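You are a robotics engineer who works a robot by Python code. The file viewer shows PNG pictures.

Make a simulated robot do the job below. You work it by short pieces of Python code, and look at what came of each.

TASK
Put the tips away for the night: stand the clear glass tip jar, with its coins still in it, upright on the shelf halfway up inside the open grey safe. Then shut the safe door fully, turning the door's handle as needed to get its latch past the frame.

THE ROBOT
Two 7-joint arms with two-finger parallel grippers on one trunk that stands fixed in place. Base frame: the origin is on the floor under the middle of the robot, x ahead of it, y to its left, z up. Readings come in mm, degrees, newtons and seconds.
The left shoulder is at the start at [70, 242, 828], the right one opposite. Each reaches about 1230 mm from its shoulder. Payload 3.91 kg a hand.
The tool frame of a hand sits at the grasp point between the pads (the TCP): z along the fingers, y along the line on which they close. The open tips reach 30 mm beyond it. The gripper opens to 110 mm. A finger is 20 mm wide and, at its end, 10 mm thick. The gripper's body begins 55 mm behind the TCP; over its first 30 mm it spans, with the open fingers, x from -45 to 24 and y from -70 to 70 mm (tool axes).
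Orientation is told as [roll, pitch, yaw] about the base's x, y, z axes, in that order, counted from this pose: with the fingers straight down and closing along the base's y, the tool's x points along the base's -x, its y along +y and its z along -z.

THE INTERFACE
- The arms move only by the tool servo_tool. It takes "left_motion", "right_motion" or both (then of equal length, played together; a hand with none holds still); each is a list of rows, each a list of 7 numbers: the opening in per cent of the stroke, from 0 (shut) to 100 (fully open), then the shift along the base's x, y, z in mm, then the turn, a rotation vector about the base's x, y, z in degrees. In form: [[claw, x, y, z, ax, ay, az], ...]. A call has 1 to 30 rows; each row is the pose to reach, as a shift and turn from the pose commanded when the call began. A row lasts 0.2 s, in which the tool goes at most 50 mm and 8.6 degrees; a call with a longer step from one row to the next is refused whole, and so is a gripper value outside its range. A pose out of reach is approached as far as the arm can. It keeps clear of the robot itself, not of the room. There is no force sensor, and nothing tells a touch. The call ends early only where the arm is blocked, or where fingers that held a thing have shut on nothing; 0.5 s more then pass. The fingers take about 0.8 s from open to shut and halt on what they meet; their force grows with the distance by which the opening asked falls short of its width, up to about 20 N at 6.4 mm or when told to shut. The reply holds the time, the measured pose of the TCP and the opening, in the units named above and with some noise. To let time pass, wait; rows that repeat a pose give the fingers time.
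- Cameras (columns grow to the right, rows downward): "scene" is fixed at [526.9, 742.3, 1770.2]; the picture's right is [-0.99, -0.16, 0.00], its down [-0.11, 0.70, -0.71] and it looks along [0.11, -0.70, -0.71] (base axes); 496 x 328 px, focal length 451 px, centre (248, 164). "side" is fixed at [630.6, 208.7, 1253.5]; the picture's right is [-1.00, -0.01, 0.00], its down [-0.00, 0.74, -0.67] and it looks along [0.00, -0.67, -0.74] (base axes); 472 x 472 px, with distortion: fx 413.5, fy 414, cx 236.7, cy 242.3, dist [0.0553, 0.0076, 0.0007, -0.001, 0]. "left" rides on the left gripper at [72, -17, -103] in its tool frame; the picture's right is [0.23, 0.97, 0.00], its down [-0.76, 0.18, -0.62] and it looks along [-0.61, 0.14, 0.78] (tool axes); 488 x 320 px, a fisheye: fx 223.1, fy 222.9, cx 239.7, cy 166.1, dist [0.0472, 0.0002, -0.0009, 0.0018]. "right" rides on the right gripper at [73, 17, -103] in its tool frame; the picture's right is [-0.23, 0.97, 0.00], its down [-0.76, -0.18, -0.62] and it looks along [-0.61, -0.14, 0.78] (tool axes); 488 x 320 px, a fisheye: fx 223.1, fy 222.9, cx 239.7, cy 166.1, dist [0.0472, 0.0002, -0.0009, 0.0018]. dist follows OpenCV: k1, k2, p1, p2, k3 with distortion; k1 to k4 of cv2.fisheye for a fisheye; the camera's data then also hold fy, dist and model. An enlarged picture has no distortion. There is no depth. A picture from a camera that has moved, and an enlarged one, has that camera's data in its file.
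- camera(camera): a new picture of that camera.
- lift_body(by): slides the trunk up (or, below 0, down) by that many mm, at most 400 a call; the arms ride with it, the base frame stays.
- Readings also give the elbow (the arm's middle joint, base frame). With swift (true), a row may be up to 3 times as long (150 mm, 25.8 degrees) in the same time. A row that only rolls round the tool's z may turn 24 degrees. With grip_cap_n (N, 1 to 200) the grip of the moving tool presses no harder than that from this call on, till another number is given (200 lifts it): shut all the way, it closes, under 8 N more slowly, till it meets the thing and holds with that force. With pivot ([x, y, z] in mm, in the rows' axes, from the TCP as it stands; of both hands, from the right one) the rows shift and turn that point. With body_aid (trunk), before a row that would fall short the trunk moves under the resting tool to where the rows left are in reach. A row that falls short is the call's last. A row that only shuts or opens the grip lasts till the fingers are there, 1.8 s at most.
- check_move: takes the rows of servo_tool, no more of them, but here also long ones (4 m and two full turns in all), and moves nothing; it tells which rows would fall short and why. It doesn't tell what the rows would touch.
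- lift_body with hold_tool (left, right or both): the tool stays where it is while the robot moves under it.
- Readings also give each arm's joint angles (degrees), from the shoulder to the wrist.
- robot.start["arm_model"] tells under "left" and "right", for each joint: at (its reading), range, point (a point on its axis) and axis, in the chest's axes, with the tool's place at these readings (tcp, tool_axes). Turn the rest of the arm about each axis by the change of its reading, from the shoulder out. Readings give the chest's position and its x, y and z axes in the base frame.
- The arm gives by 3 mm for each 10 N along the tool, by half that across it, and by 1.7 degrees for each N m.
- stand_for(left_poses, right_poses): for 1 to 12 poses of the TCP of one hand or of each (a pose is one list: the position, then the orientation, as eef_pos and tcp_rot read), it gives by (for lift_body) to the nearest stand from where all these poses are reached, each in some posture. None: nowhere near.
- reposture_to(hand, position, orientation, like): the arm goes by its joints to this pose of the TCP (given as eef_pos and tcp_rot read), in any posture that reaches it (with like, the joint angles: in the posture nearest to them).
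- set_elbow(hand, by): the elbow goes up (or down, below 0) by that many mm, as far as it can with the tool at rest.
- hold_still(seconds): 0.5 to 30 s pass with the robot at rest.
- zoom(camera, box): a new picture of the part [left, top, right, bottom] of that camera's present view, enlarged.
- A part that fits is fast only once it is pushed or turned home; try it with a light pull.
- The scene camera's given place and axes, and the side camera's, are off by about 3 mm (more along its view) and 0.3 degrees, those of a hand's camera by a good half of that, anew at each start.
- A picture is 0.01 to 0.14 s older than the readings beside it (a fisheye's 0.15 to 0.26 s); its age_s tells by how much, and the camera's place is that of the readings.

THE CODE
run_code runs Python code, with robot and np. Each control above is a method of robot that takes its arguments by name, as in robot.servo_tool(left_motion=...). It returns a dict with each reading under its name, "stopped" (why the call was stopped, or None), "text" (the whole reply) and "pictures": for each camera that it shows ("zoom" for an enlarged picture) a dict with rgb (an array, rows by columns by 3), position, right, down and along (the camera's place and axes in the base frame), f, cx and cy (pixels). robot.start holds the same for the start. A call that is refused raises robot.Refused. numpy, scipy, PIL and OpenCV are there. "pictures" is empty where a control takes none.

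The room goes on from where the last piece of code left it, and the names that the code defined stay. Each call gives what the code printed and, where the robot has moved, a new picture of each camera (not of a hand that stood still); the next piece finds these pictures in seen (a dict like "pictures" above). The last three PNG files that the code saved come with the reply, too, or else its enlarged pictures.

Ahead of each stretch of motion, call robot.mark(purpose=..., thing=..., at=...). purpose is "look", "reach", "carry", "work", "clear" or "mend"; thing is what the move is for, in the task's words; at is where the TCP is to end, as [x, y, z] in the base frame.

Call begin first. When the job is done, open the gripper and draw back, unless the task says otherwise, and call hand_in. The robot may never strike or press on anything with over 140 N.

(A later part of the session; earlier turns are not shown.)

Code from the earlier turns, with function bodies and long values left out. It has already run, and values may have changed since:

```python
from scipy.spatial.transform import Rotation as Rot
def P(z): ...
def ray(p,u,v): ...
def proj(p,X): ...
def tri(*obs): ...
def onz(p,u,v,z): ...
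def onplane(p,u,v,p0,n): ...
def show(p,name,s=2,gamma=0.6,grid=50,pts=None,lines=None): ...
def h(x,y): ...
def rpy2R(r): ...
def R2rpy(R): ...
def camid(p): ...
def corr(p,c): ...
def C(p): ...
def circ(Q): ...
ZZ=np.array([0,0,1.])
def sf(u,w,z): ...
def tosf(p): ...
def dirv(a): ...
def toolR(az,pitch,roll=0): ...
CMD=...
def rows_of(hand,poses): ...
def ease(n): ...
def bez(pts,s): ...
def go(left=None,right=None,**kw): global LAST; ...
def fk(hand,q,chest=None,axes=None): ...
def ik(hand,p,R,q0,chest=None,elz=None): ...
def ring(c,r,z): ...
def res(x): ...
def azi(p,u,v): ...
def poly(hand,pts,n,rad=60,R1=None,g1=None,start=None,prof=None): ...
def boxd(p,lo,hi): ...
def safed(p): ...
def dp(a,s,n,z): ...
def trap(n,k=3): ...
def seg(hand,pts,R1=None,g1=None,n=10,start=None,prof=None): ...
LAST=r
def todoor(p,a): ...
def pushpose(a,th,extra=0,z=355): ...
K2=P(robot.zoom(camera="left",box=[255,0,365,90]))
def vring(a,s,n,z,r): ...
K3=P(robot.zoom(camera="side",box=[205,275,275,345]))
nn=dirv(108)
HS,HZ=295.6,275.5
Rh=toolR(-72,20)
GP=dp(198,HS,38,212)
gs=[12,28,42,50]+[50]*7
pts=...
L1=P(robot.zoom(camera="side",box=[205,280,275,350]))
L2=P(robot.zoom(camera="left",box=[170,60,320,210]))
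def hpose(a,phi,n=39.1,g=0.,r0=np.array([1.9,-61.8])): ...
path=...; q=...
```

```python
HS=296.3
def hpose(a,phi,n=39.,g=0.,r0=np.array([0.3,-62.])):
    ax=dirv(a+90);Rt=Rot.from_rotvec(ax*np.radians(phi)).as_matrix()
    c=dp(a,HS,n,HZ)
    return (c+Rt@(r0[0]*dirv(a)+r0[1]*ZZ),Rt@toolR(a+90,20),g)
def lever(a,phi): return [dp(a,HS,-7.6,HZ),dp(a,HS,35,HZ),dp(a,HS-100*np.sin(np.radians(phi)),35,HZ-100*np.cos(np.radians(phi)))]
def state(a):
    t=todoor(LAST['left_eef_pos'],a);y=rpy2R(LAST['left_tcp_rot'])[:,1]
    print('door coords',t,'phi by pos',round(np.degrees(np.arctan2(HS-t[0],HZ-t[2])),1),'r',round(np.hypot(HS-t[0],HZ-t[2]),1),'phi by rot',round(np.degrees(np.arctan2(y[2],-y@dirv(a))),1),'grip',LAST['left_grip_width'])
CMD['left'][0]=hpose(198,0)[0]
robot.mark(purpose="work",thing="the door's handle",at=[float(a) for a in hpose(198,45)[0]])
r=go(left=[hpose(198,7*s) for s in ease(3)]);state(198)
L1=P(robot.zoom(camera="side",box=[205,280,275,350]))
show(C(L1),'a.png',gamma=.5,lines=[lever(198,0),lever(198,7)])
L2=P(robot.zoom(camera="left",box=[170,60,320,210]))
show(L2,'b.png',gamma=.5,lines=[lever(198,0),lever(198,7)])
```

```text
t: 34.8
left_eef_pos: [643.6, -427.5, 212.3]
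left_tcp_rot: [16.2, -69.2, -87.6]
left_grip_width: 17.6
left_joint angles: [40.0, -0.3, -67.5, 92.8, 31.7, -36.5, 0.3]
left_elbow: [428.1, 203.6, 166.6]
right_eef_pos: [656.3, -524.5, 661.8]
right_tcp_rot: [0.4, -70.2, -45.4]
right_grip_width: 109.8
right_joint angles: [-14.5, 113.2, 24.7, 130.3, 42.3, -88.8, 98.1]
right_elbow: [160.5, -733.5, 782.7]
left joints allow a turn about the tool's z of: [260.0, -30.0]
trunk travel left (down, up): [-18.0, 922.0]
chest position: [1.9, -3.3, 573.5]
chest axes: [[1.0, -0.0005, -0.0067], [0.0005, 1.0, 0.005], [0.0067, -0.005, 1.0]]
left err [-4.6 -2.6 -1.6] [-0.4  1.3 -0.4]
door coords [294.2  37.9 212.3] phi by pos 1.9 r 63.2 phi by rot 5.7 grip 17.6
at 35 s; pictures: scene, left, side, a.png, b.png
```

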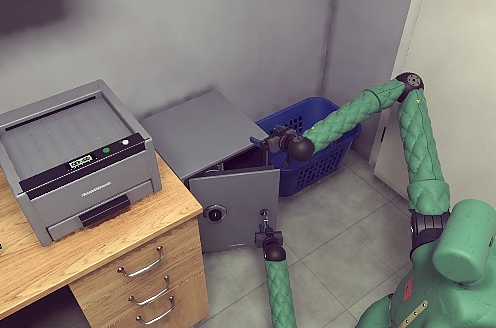

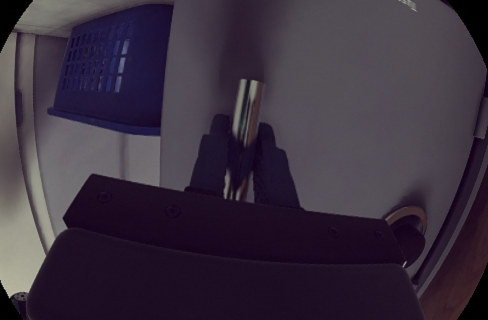

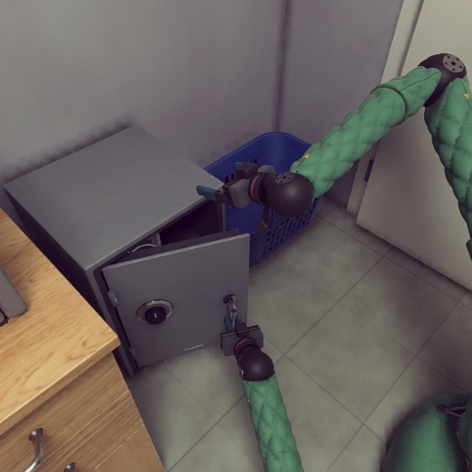

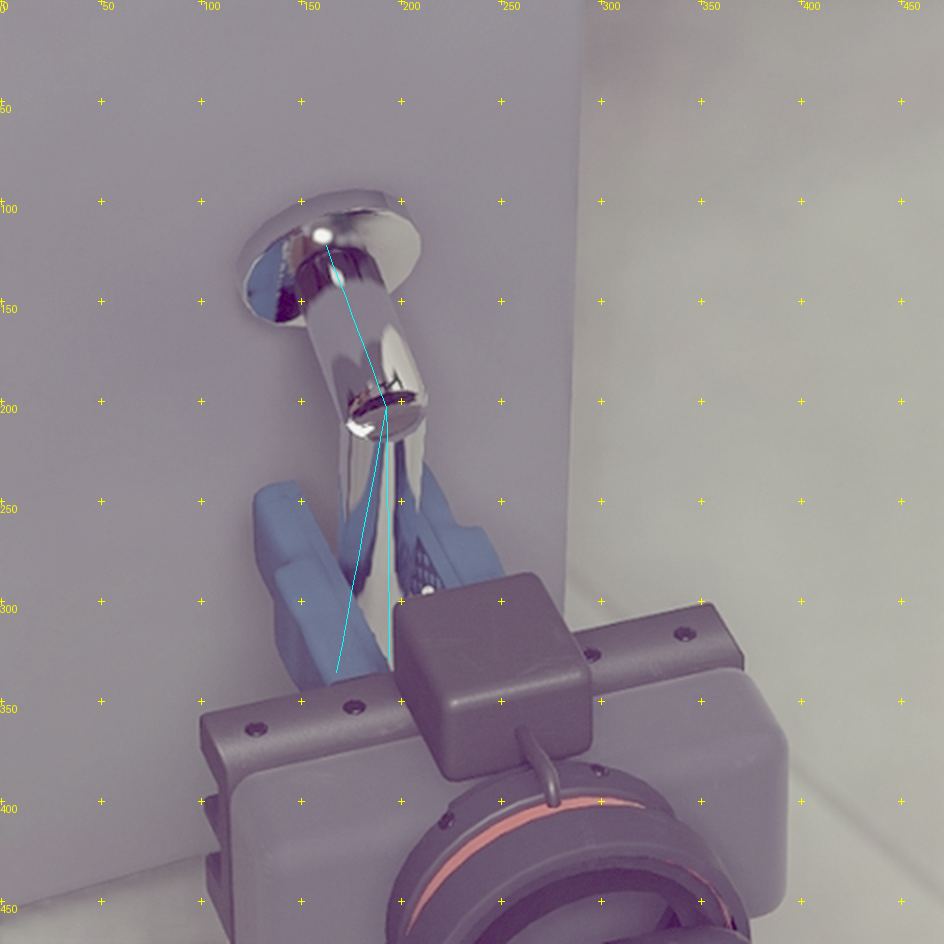

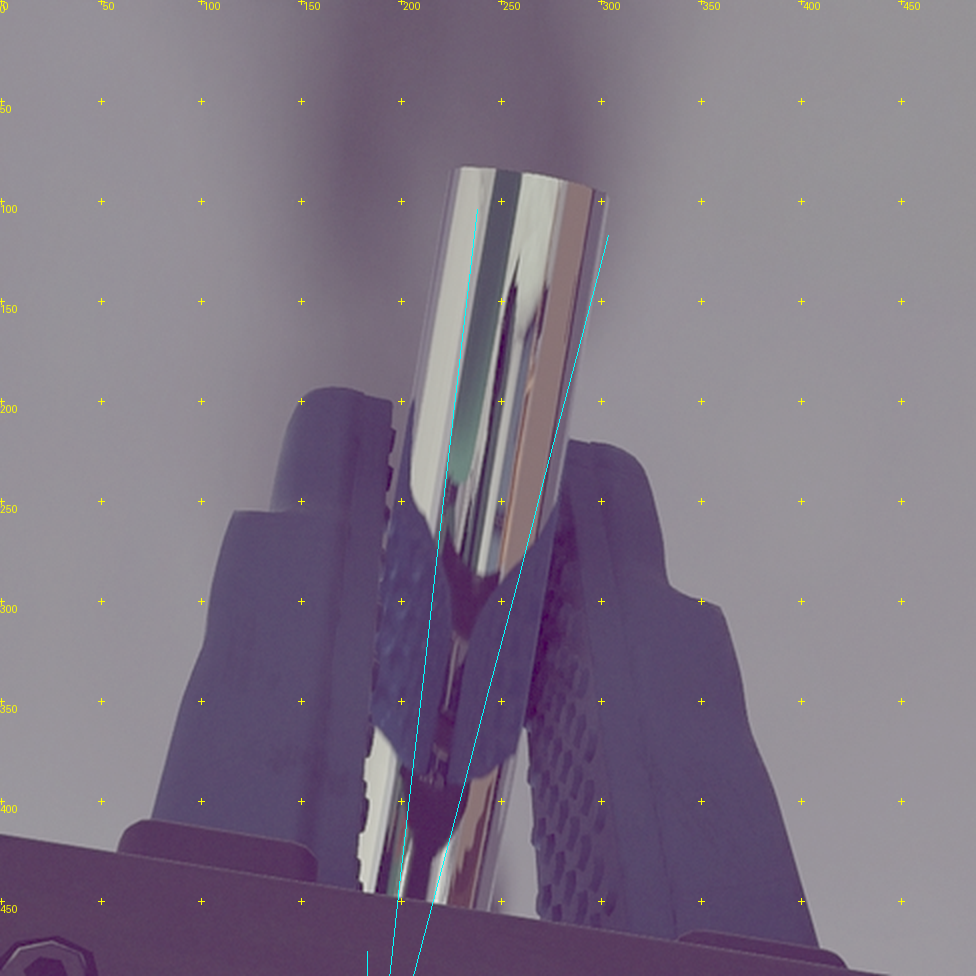

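```python
robot.mark(purpose="work",thing="the door's handle",at=[float(a) for a in hpose(198,-45)[0]])
r=go(left=[hpose(198,7-16*s) for s in ease(4)]);state(198)
L1=P(robot.zoom(camera="side",box=[205,280,275,350]))
show(C(L1),'a.png',gamma=.5,lines=[lever(198,0),lever(198,-9)])
L2=P(robot.zoom(camera="left",box=[170,60,320,210]))
show(L2,'b.png',gamma=.5,lines=[lever(198,0),lever(198,-9)])
```

```text
t: 36.1
left_eef_pos: [640.5, -427.5, 212.6]
left_tcp_rot: [-21.8, -68.5, -50.9]
left_grip_width: 19.9
left_joint angles: [38.5, -1.1, -65.0, 92.2, 39.2, -37.3, 4.6]
left_elbow: [416.6, 200.0, 159.0]
right_eef_pos: [656.3, -525.6, 661.1]
right_tcp_rot: [0.5, -70.1, -45.4]
right_grip_width: 109.8
right_joint angles: [-14.2, 113.0, 24.6, 130.4, 42.2, -89.0, 98.0]
right_elbow: [160.2, -732.5, 784.0]
left joints allow a turn about the tool's z of: [300.0, -30.0]
trunk travel left (down, up): [-18.0, 922.0]
chest position: [2.7, -3.2, 573.4]
chest axes: [[1.0, 0.0008, -0.0074], [-0.0008, 1.0, 0.005], [0.0074, -0.005, 1.0]]
left err [ 8.7  2.7 -1.7] [ 0.5 -1.1  0.7]
door coords [297.2  38.9 212.6] phi by pos -0.8 r 62.9 phi by rot -7.8 grip 19.9
at 36 s; pictures: scene, left, side, a.png, b.png
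```

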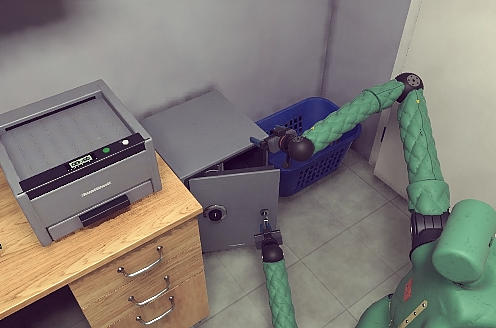

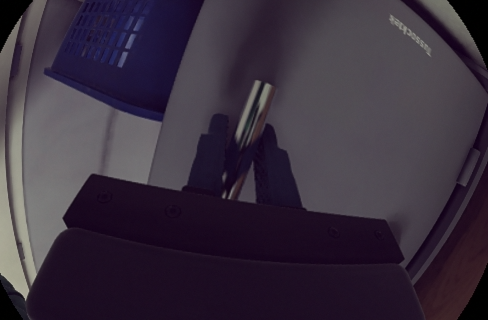

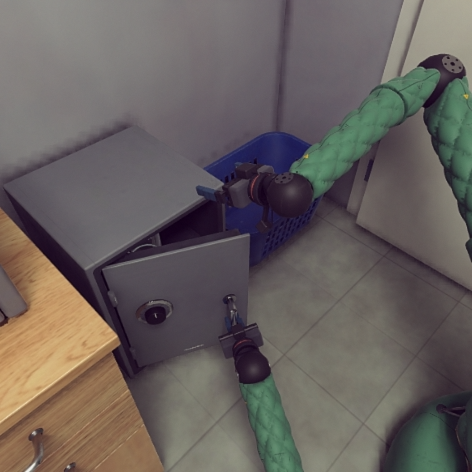

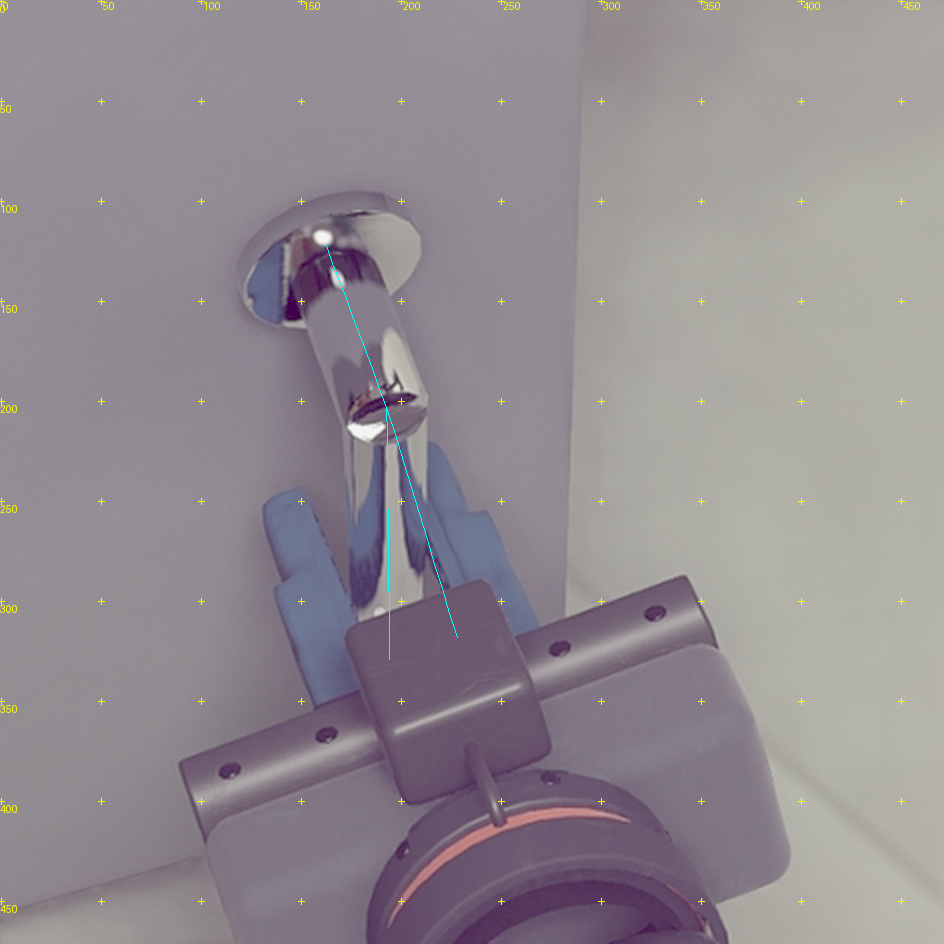

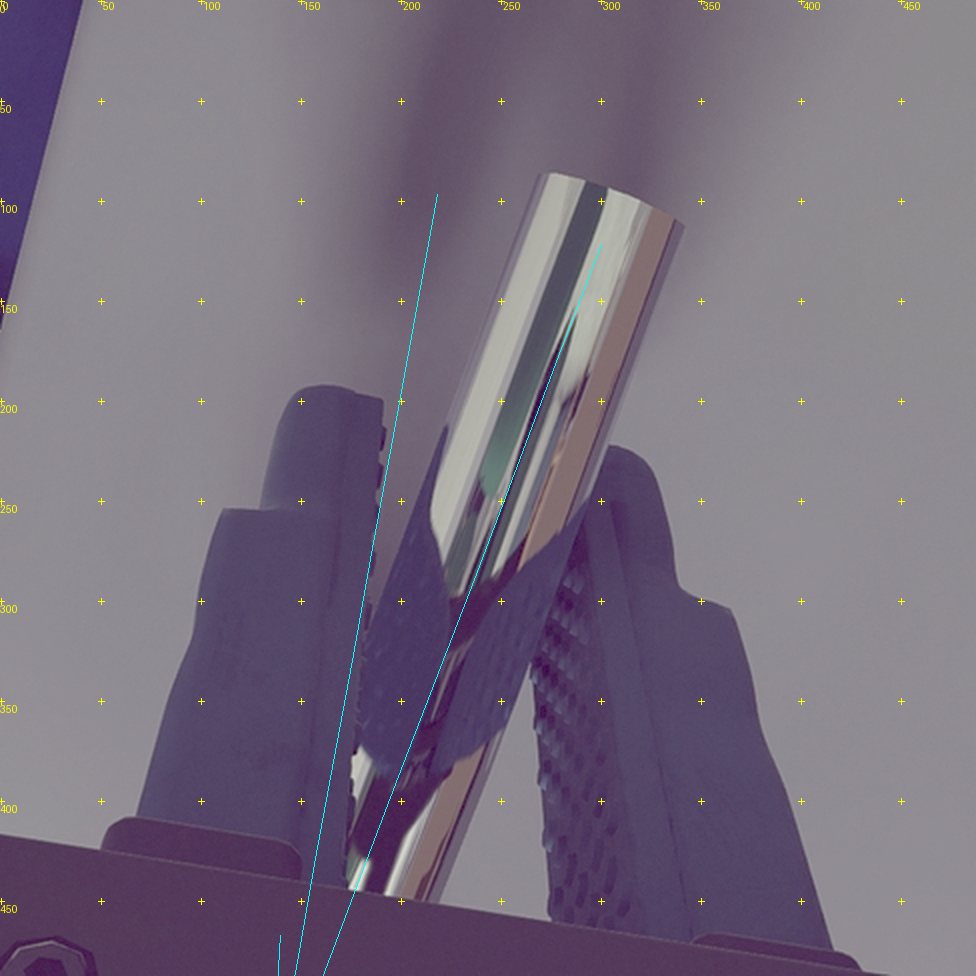

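```python
robot.mark(purpose="work",thing="the door's handle",at=[float(a) for a in hpose(198,48)[0]])
r=go(left=[hpose(198,-9+26*s) for s in ease(6)]);state(198)
L1=P(robot.zoom(camera="side",box=[195,275,275,355]))
show(C(L1),'a.png',gamma=.5,lines=[lever(198,0),lever(198,17)])
```

```text
t: 37.7
left_eef_pos: [653.1, -423.0, 214.1]
left_tcp_rot: [39.4, -64.6, -109.1]
left_grip_width: 17.7
left_joint angles: [41.0, 0.2, -68.6, 92.9, 25.5, -35.8, -2.8]
left_elbow: [435.3, 210.2, 174.9]
right_eef_pos: [656.7, -524.9, 660.4]
right_tcp_rot: [0.5, -70.1, -45.4]
right_grip_width: 109.8
right_joint angles: [-14.4, 113.2, 24.7, 130.4, 42.3, -88.9, 98.1]
right_elbow: [159.1, -736.2, 783.0]
left joints allow a turn about the tool's z of: [250.0, -40.0]
trunk travel left (down, up): [-18.0, 922.0]
chest position: [1.9, -3.3, 573.4]
chest axes: [[1.0, -0.0001, -0.0065], [0.0001, 1.0, 0.005], [0.0065, -0.005, 1.0]]
left err [-5.2 -1.4 -2. ] [-0.2  1.2 -0.5]
door coords [283.8  39.3 214.1] phi by pos 11.5 r 62.7 phi by rot 15.8 grip 17.7
at 38 s; pictures: scene, left, side, a.png
```

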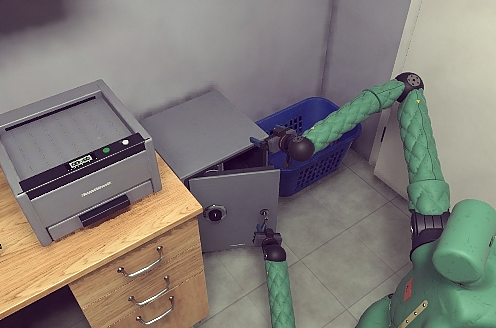

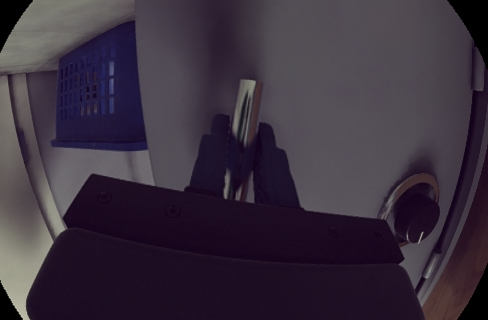

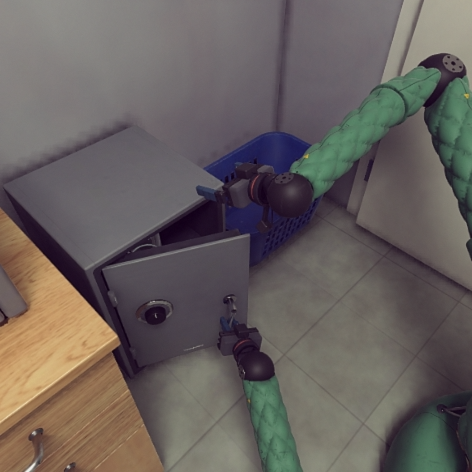

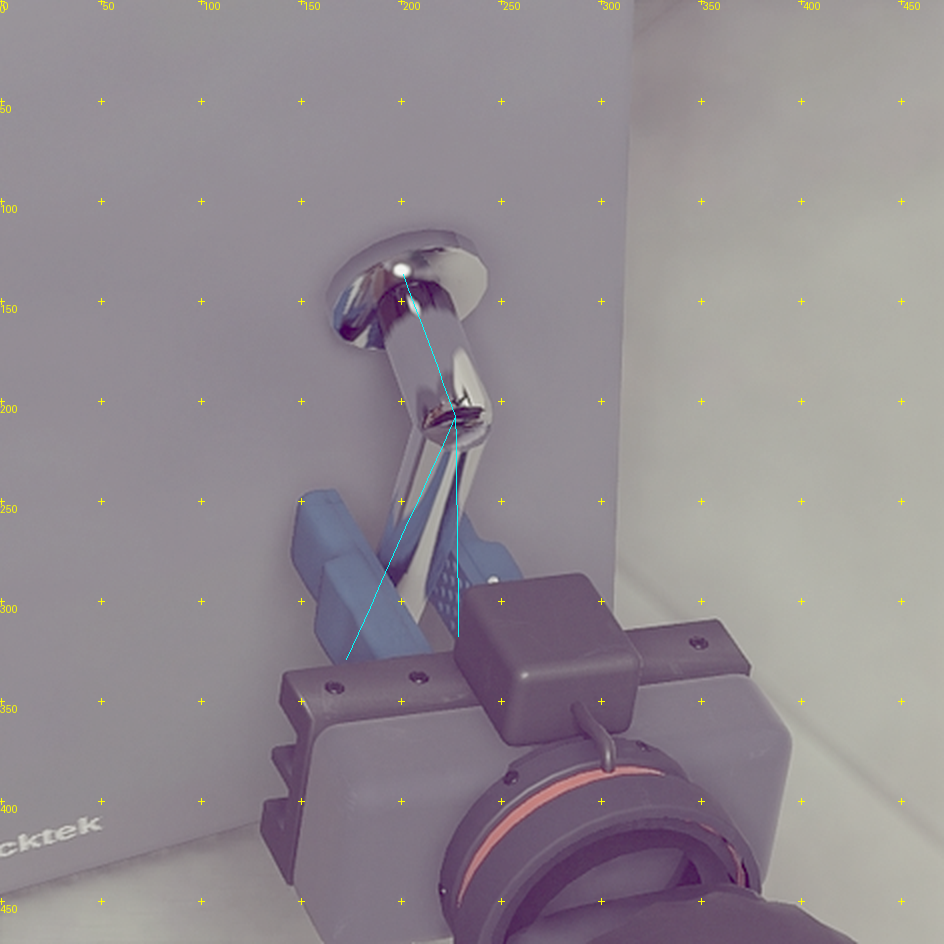

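```python
def hp(a,phi,lagrot=3.,n=39.,g=0.):
    return (hpose(a,phi,n)[0],hpose(a,phi-lagrot,n)[1],g)
def phipos(a):
    t=todoor(LAST['left_eef_pos'],a);return np.degrees(np.arctan2(HS-t[0],HZ-t[2]))
robot.mark(purpose="work",thing="the door's handle",at=[float(a) for a in hp(210,55)[0]])
r=go(left=[hp(198+8*s,17+24*s,3*s) for s in ease(7)]);state(206);AD,PH=206,41
if PH-phipos(AD)<8.5:
    r=go(left=[hp(206+4*s,41+12*s) for s in ease(4)]);state(210);AD,PH=210,53
L1=P(robot.zoom(camera="side",box=[160,200,300,340]))
show(C(L1),'a.png',gamma=.5,lines=[lever(AD,0),lever(AD,PH),[dp(AD,200,-7.6,517),dp(AD,351.5,-7.6,517),dp(AD,351.5,-7.6,32)]])
```

```text
t: 39.7
left_eef_pos: [682.2, -451.2, 223.9]
left_tcp_rot: [65.1, -48.5, -122.9]
left_grip_width: 17.1
left_joint angles: [38.5, -5.6, -66.9, 88.8, 0.1, -39.5, -4.7]
left_elbow: [414.3, 156.1, 164.0]
right_eef_pos: [656.6, -525.9, 661.3]
right_tcp_rot: [0.4, -70.1, -45.4]
right_grip_width: 109.8
right_joint angles: [-14.5, 113.3, 24.8, 130.3, 42.3, -88.9, 98.1]
right_elbow: [159.0, -734.3, 784.4]
left joints allow a turn about the tool's z of: [200.0, -20.0]
trunk travel left (down, up): [-18.0, 922.0]
chest position: [2.2, -3.7, 573.4]
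chest axes: [[1.0, 0.0, -0.0069], [0.0, 1.0, 0.0057], [0.0069, -0.0057, 1.0]]
left err [-5.9 -1.4 -4.6] [-0.1  1.1 -0.4]
door coords [261.8  40.3 223.9] phi by pos 33.8 r 62.1 phi by rot 36.9 grip 17.1
t: 40.8
left_eef_pos: [697.1, -463.9, 232.2]
left_tcp_rot: [72.7, -38.2, -124.2]
left_grip_width: 17.1
left_joint angles: [38.4, -8.3, -67.1, 86.1, -11.9, -41.4, -6.2]
left_elbow: [408.9, 128.2, 165.1]
right_eef_pos: [656.7, -525.9, 661.3]
right_tcp_rot: [0.4, -70.1, -45.4]
right_grip_width: 109.8
right_joint angles: [-14.4, 113.3, 24.8, 130.4, 42.4, -88.9, 98.1]
right_elbow: [159.0, -734.3, 784.4]
left joints allow a turn about the tool's z of: [190.0, -20.0]
trunk travel left (down, up): [-18.0, 922.0]
chest position: [2.4, -3.9, 573.3]
chest axes: [[1.0, 0.0001, -0.0073], [0.0, 1.0, 0.0061], [0.0073, -0.0061, 1.0]]
left err [-4.7 -1.5 -5.7] [-0.3  1.4 -0.4]
door coords [251.8  40.  232.2] phi by pos 45.8 r 62.1 phi by rot 48.6 grip 17.1
at 41 s; pictures: scene, left, side, a.png
```

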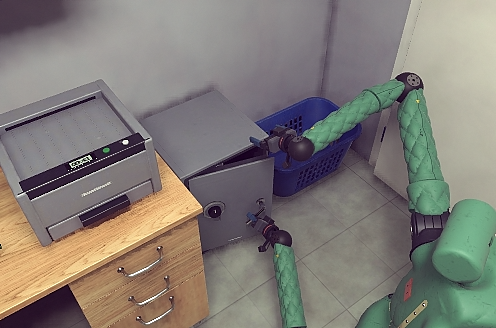

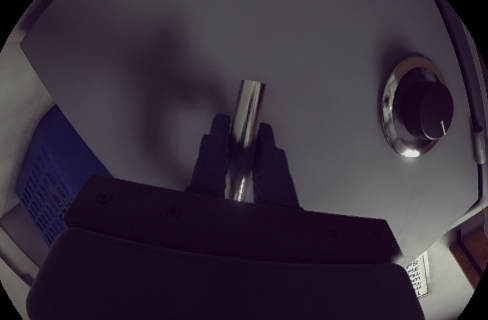

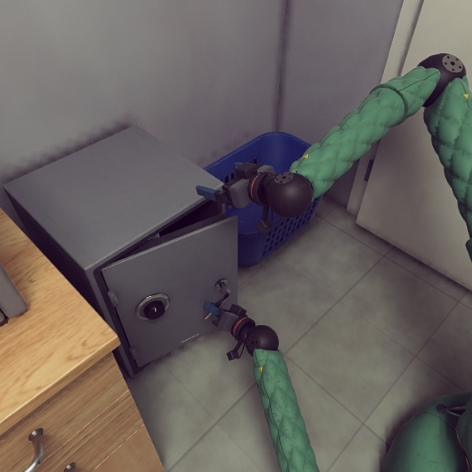

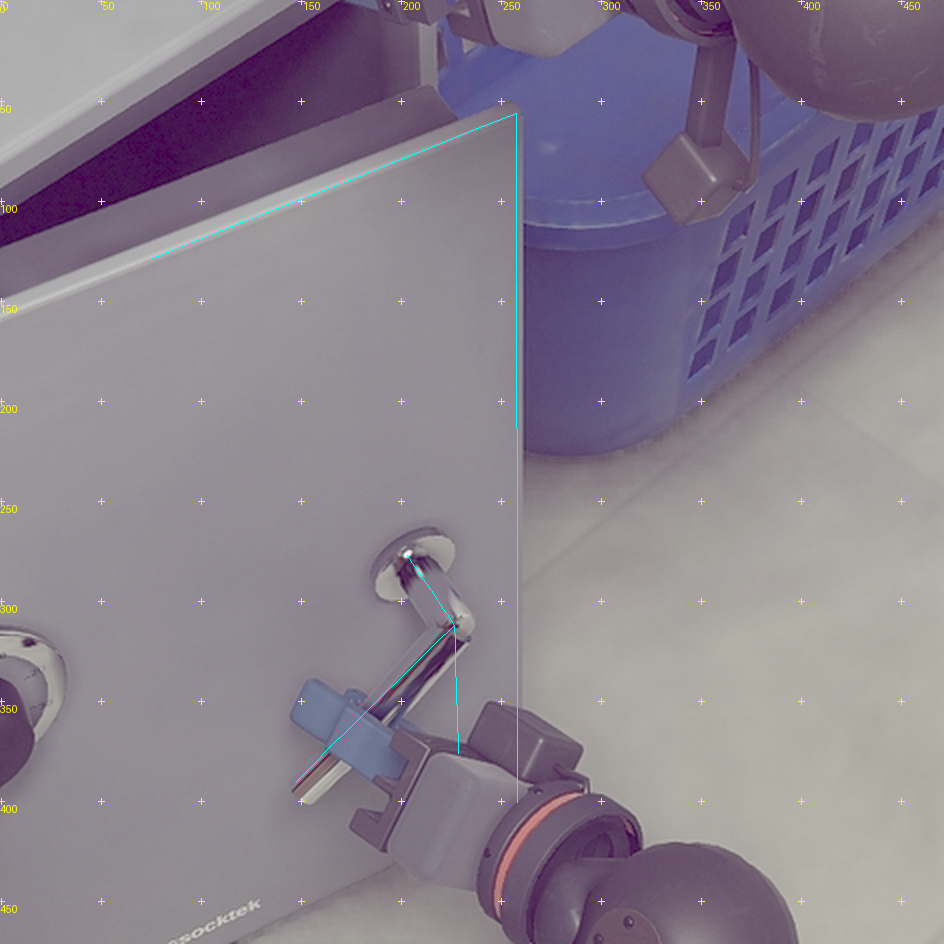

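```python
robot.mark(purpose="work",thing="safe door",at=[float(a) for a in hp(225.1,64)[0]])
r=go(left=[hp(210+4*s,53+6*s) for s in ease(3)]);state(214);AD,PH=214,59
if PH-phipos(AD)<9:
    r=go(left=[hp(214+4*s,59+6*s) for s in ease(3)]);state(218);AD,PH=218,65
L1=P(robot.zoom(camera="side",box=[140,190,290,340]))
show(C(L1),'a.png',gamma=.5,lines=[lever(AD,0),lever(AD,PH),[dp(AD,200,-7.6,517),dp(AD,351.5,-7.6,517),dp(AD,351.5,-7.6,32)]])
print(robot.check_move(left_motion=rows_of('left',[hp(AD+(226-AD)*s,PH) for s in ease(6)]+[hp(225.5,PH*(1-s)) for s in ease(14)]))['text'])
```

```text
t: 41.8
left_eef_pos: [707.8, -478.7, 237.2]
left_tcp_rot: [75.9, -32.7, -121.9]
left_grip_width: 17.2
left_joint angles: [38.1, -11.4, -66.7, 82.8, -20.4, -43.4, -5.9]
left_elbow: [406.4, 103.2, 170.2]
right_eef_pos: [656.7, -526.0, 661.0]
right_tcp_rot: [0.4, -70.1, -45.4]
right_grip_width: 109.8
right_joint angles: [-14.4, 113.3, 24.8, 130.4, 42.4, -88.9, 98.1]
right_elbow: [159.0, -734.3, 784.4]
left joints allow a turn about the tool's z of: [190.0, -10.0]
trunk travel left (down, up): [-18.0, 922.0]
chest position: [4.0, -3.5, 573.0]
chest axes: [[1.0, 0.0, -0.0074], [0.0, 1.0, 0.0066], [0.0074, -0.0066, 1.0]]
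left err [-3.8 -2.3 -6.1] [-0.3  1.3 -0.2]
door coords [247.8  39.2 237.2] phi by pos 51.7 r 61.8 phi by rot 54.7 grip 17.2
t: 42.8
left_eef_pos: [718.1, -491.3, 242.0]
left_tcp_rot: [78.8, -27.2, -119.3]
left_grip_width: 17.2
left_joint angles: [38.9, -13.8, -67.3, 79.5, -28.0, -46.1, -4.8]
left_elbow: [407.6, 79.7, 179.7]
right_eef_pos: [656.7, -526.0, 661.1]
right_tcp_rot: [0.4, -70.1, -45.4]
right_grip_width: 109.8
right_joint angles: [-14.4, 113.4, 24.8, 130.4, 42.4, -88.9, 98.1]
right_elbow: [159.0, -734.3, 784.4]
left joints allow a turn about the tool's z of: [190.0, 0.0]
trunk travel left (down, up): [-18.0, 922.0]
chest position: [4.1, -3.6, 572.9]
chest axes: [[1.0, 0.0, -0.0075], [0.0, 1.0, 0.0067], [0.0075, -0.0067, 0.9999]]
left err [-3.7 -1.5 -7. ] [-0.5  1.2 -0.1]
door coords [244.1  40.1 242. ] phi by pos 57.3 r 62.0 phi by rot 60.7 grip 17.2
every row is in reach
at 43 s; pictures: scene, left, side, a.png
```

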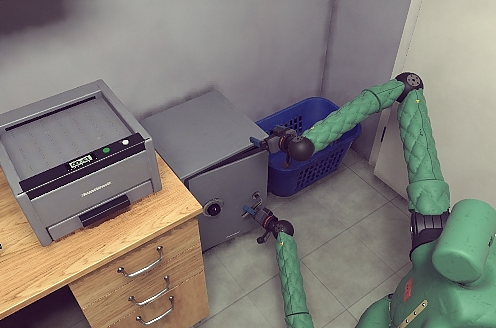

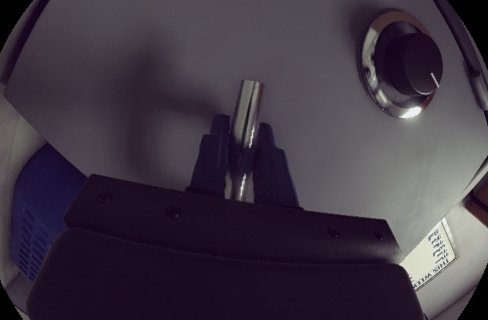

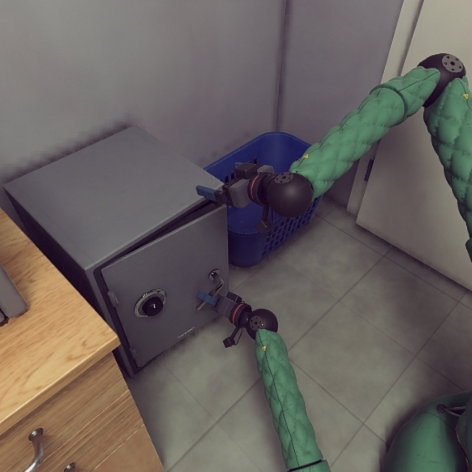

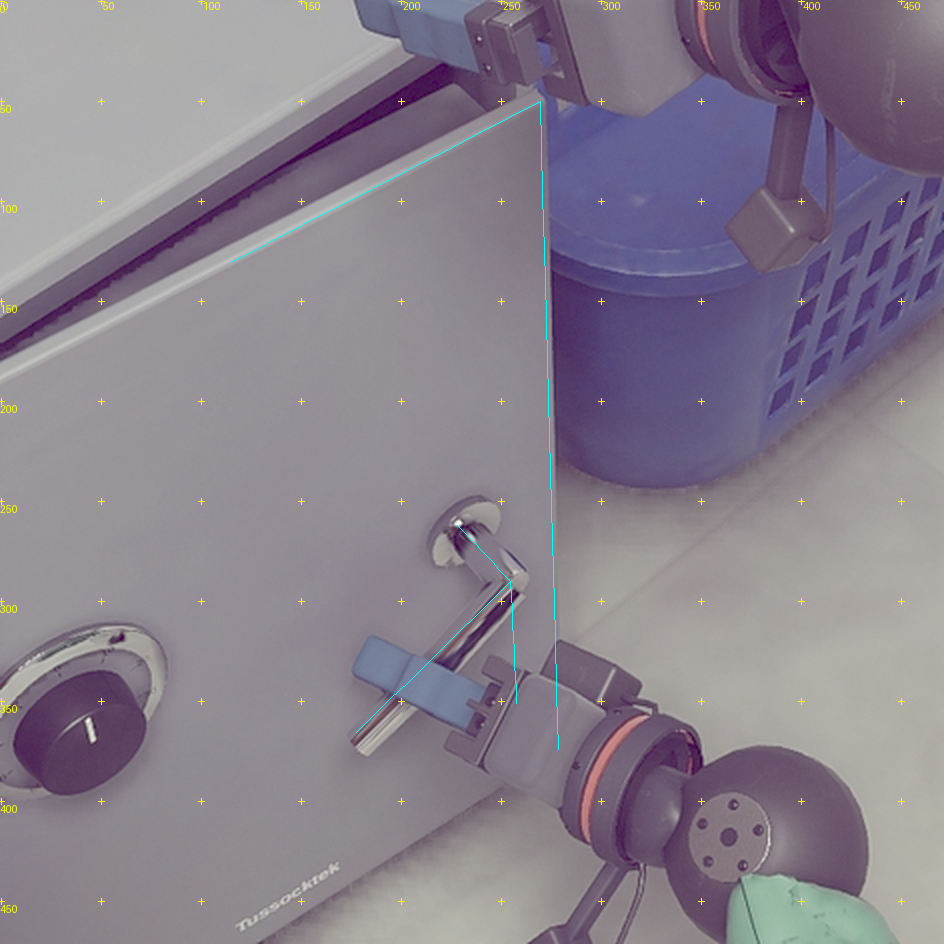

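```python
robot.mark(purpose="work",thing="safe door",at=[float(a) for a in hp(226,65)[0]])
r=go(left=[hp(218+8*s,65) for s in ease(7)]);state(225.1);AD=226
def doorlines(a): return [[dp(a,-3,-7.6,32),dp(a,-3,-7.6,517),dp(a,351.5,-7.6,517),dp(a,351.5,-7.6,32),dp(a,-3,-7.6,32)]]
L1=P(robot.zoom(camera="side",box=[80,180,290,390]))
show(C(L1),'a.png',gamma=.5,lines=doorlines(225.1))
L3=P(robot.zoom(camera="side",box=[170,190,250,270]));show(L3,'b.png',gamma=.5)
L4=P(robot.zoom(camera="scene",box=[215,135,290,235]));show(L4,'c.png',gamma=.5)
```

```text
t: 45.3
left_eef_pos: [735.9, -517.3, 243.1]
left_tcp_rot: [78.8, -27.1, -111.4]
left_grip_width: 17.0
left_joint angles: [53.0, -15.7, -82.2, 71.9, -25.7, -58.4, 16.5]
left_elbow: [480.7, 61.4, 270.1]
right_eef_pos: [656.6, -525.9, 661.2]
right_tcp_rot: [0.4, -70.1, -45.4]
right_grip_width: 109.8
right_joint angles: [-14.4, 113.3, 24.8, 130.4, 42.4, -89.0, 98.1]
right_elbow: [157.7, -730.1, 785.8]
left joints allow a turn about the tool's z of: [130.0, -20.0]
trunk travel left (down, up): [-18.0, 922.0]
chest position: [4.3, -3.7, 573.0]
chest axes: [[1.0, 0.0002, -0.0079], [-0.0001, 1.0, 0.0068], [0.0079, -0.0068, 0.9999]]
left err [-4.3  1.1 -5.9] [-0.6  1.1 -0.2]
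door coords [243.1  39.  243.1] phi by pos 58.7 r 62.3 phi by rot 60.8 grip 17.0
at 45 s; pictures: scene, left, side, a.png, b.png, c.png
```

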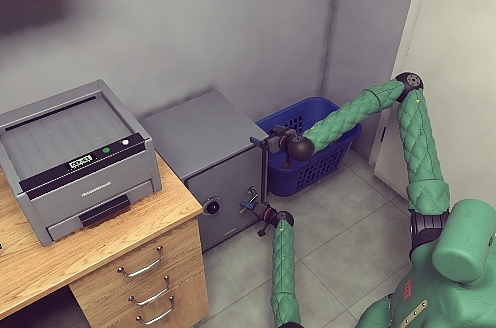

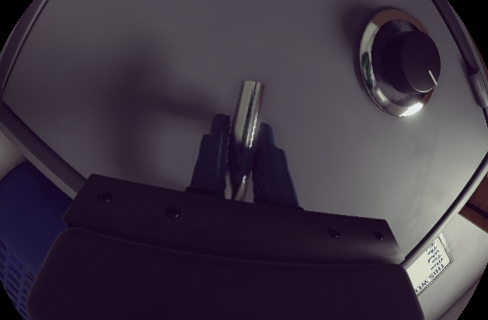

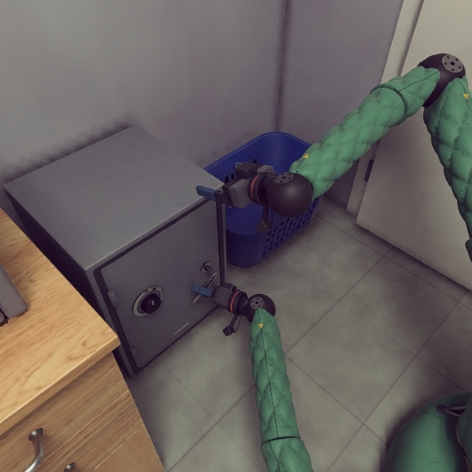

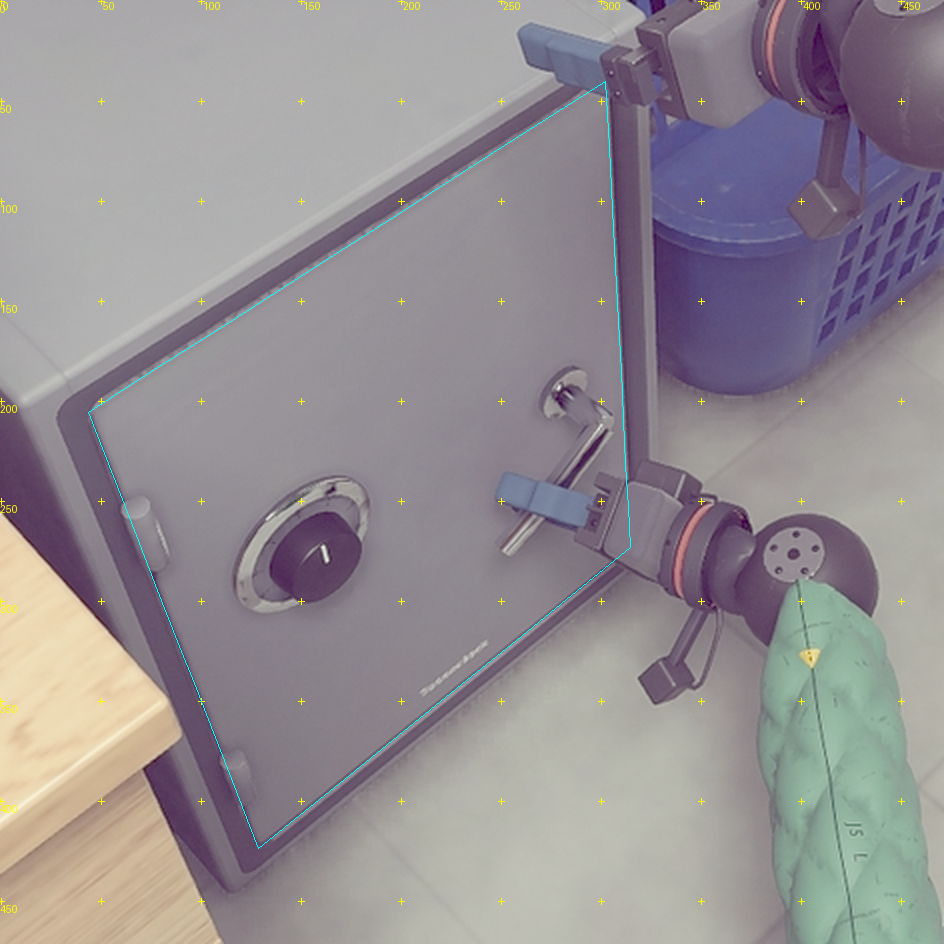

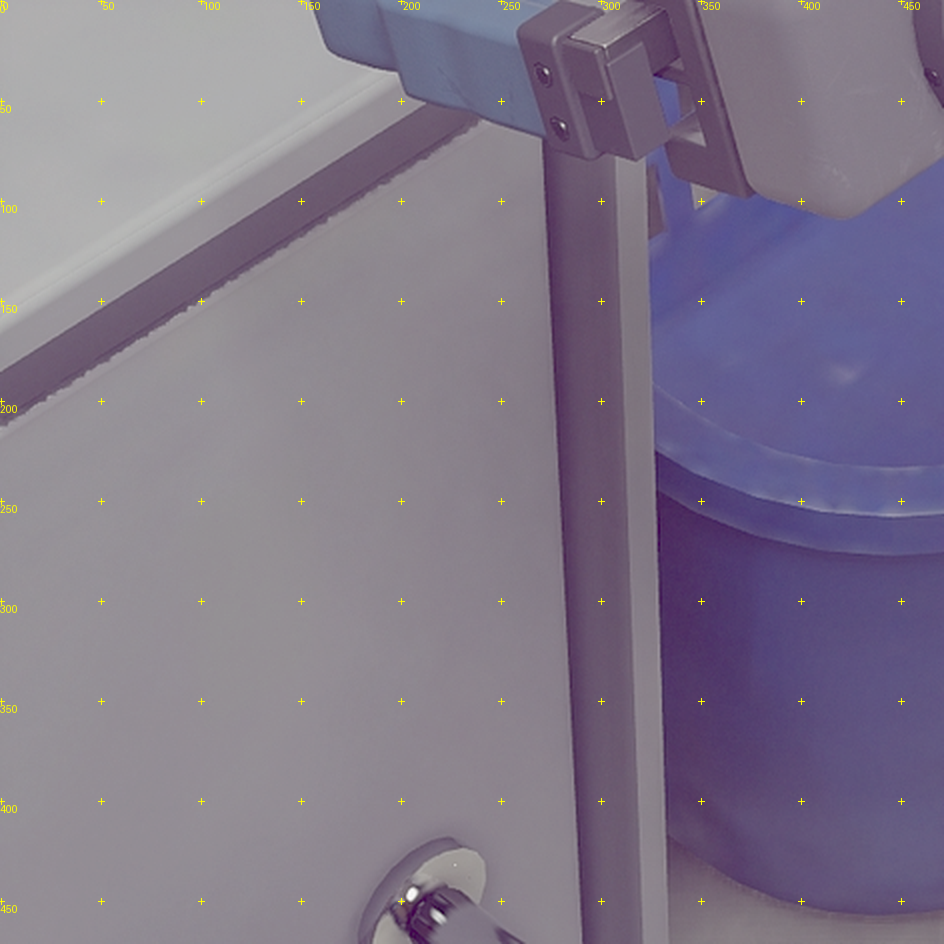

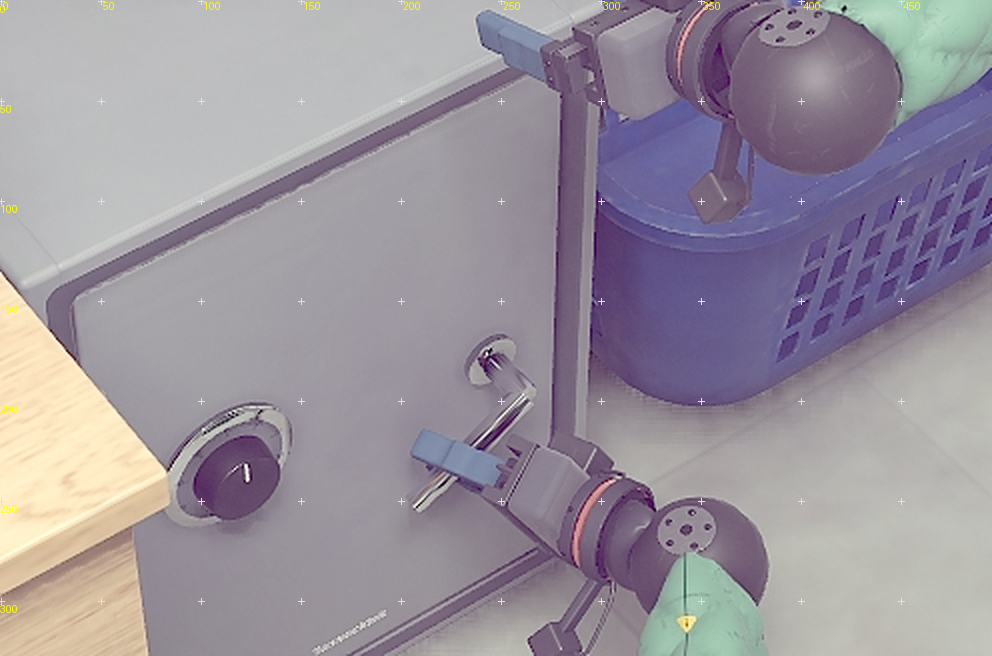

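```python
path=[hp(226-.2*s,65*(1-s),3*(1-s)) for s in trap(13,3)]
print(robot.check_move(left_motion=rows_of('left',path))['text'])
robot.mark(purpose="work",thing="the door's handle",at=[float(a) for a in path[-1][0]])
r=go(left=path);state(225.1)
L1=P(robot.zoom(camera="side",box=[175,240,265,330]))
show(C(L1),'a.png',gamma=.5,lines=[lever(225.1,0)])
L2=P(robot.zoom(camera="left",box=[140,40,320,210]))
show(L2,'b.png',gamma=.5,lines=[lever(225.1,0)])
```

```text
every row is in reach
t: 48.2
left_eef_pos: [703.2, -552.0, 212.2]
left_tcp_rot: [2.8, -69.5, -46.2]
left_grip_width: 18.9
left_joint angles: [47.0, -16.6, -74.7, 71.9, -8.4, -45.2, 52.3]
left_elbow: [448.2, 52.6, 231.5]
right_eef_pos: [656.4, -525.8, 661.4]
right_tcp_rot: [0.5, -70.2, -45.3]
right_grip_width: 109.8
right_joint angles: [-14.4, 113.3, 24.8, 130.4, 42.4, -88.9, 98.1]
right_elbow: [159.4, -734.0, 781.6]
left joints allow a turn about the tool's z of: [280.0, 0.0]
trunk travel left (down, up): [-18.0, 922.0]
chest position: [3.8, -3.0, 572.7]
chest axes: [[1.0, 0.0002, -0.0069], [-0.0002, 1.0, 0.0056], [0.0069, -0.0056, 1.0]]
left err [ 2.8  6.1 -1.3] [ 1.  -0.3  0.6]
door coords [290.8  37.7 212.2] phi by pos 5.0 r 63.5 phi by rot 1.0 grip 18.9
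at 48 s; pictures: scene, left, side, a.png, b.png
```

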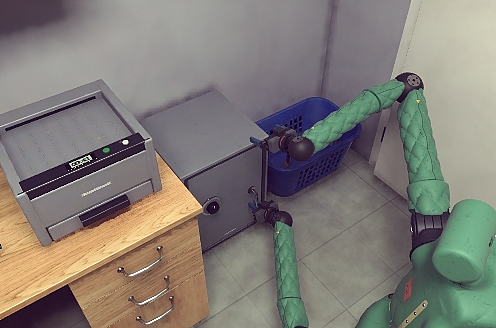

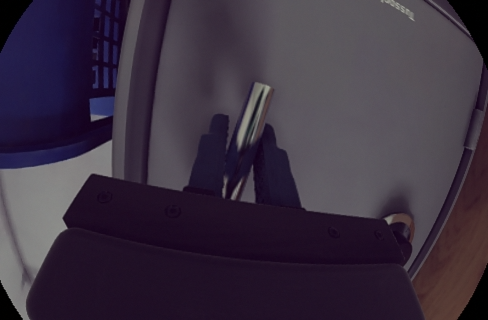

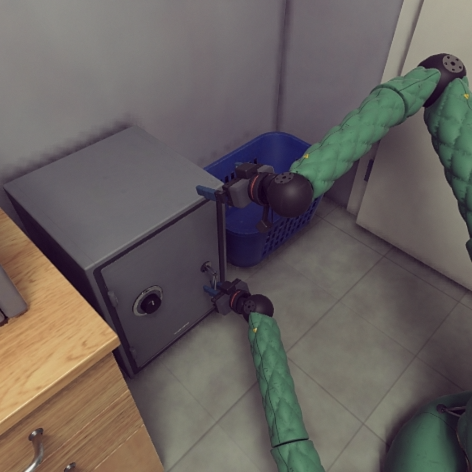

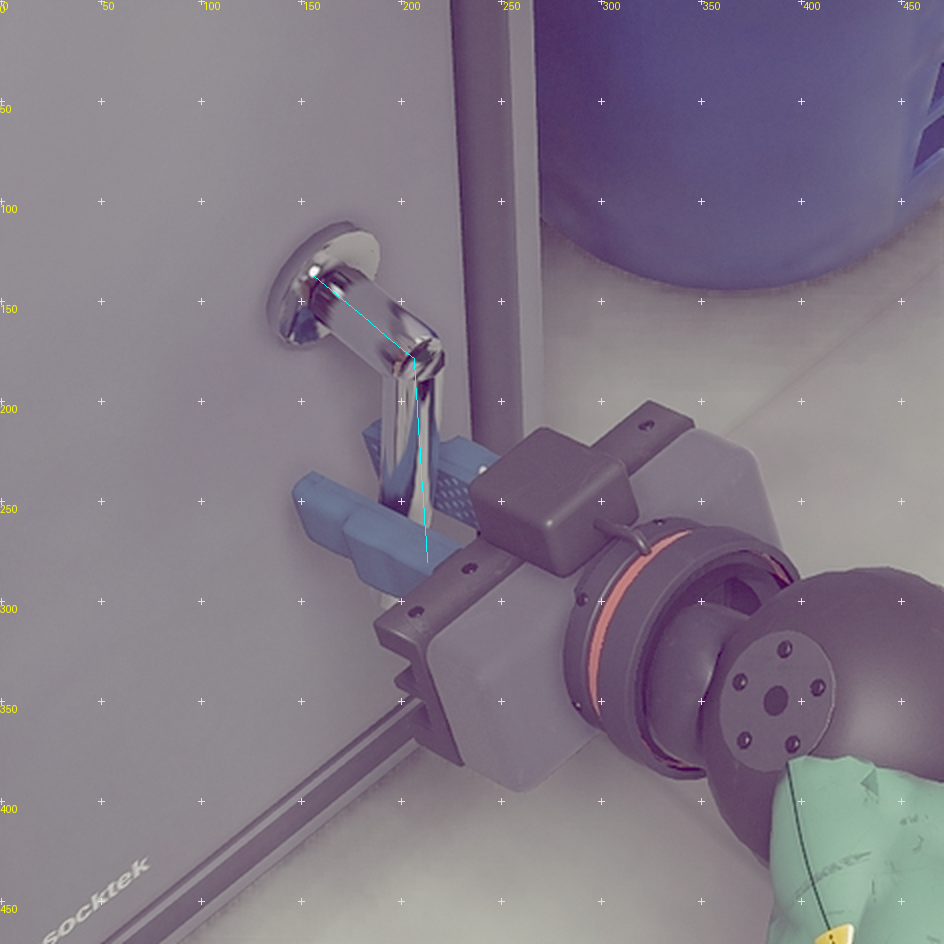

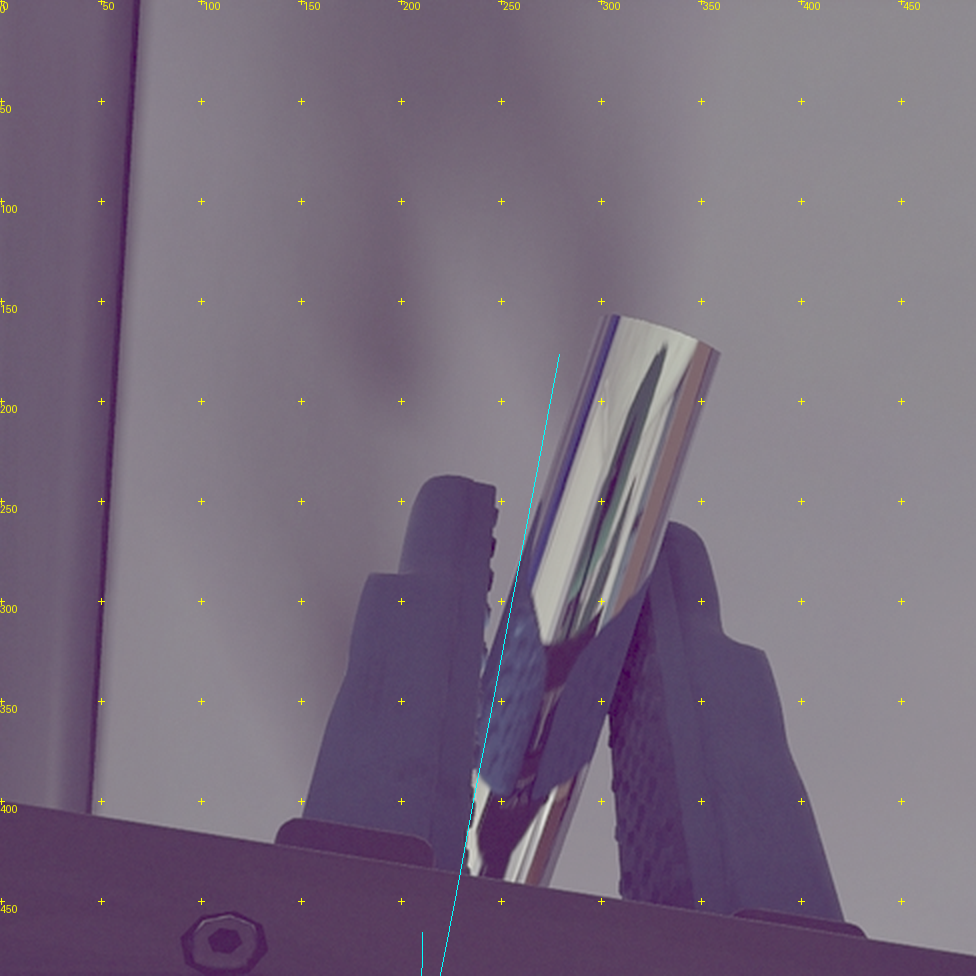

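```python
path=[hp(225.8,-6.5*s,-4.5*s) for s in ease(3)]
print(robot.check_move(left_motion=rows_of('left',path))['text'])
r=go(left=path);state(225.1)
L1=P(robot.zoom(camera="side",box=[175,240,265,330]))
show(C(L1),'a.png',gamma=.5,lines=[lever(225.1,0)])
L2=P(robot.zoom(camera="left",box=[140,40,320,210]))
show(L2,'b.png',gamma=.5,lines=[lever(225.1,0)])
```

```text
every row is in reach
t: 49.3
left_eef_pos: [700.2, -556.6, 210.8]
left_tcp_rot: [-3.2, -69.4, -40.5]
left_grip_width: 17.3
left_joint angles: [48.9, -16.4, -77.0, 71.8, -7.0, -45.2, 56.7]
left_elbow: [459.6, 55.9, 246.0]
right_eef_pos: [656.5, -526.0, 661.3]
right_tcp_rot: [0.6, -70.1, -45.4]
right_grip_width: 109.8
right_joint angles: [-14.3, 113.3, 24.8, 130.3, 42.4, -88.9, 98.0]
right_elbow: [159.4, -734.0, 781.6]
left joints allow a turn about the tool's z of: [120.0, 0.0]
trunk travel left (down, up): [-18.0, 922.0]
chest position: [4.3, -3.3, 572.5]
chest axes: [[1.0, 0.0002, -0.0073], [-0.0001, 1.0, 0.0059], [0.0073, -0.0059, 1.0]]
left err [ 4.7  6.5 -3.1] [ 1.  -0.2  0.7]
door coords [296.1  36.6 210.8] phi by pos 0.1 r 64.7 phi by rot -1.1 grip 17.3
at 49 s; pictures: scene, left, side, a.png, b.png
```

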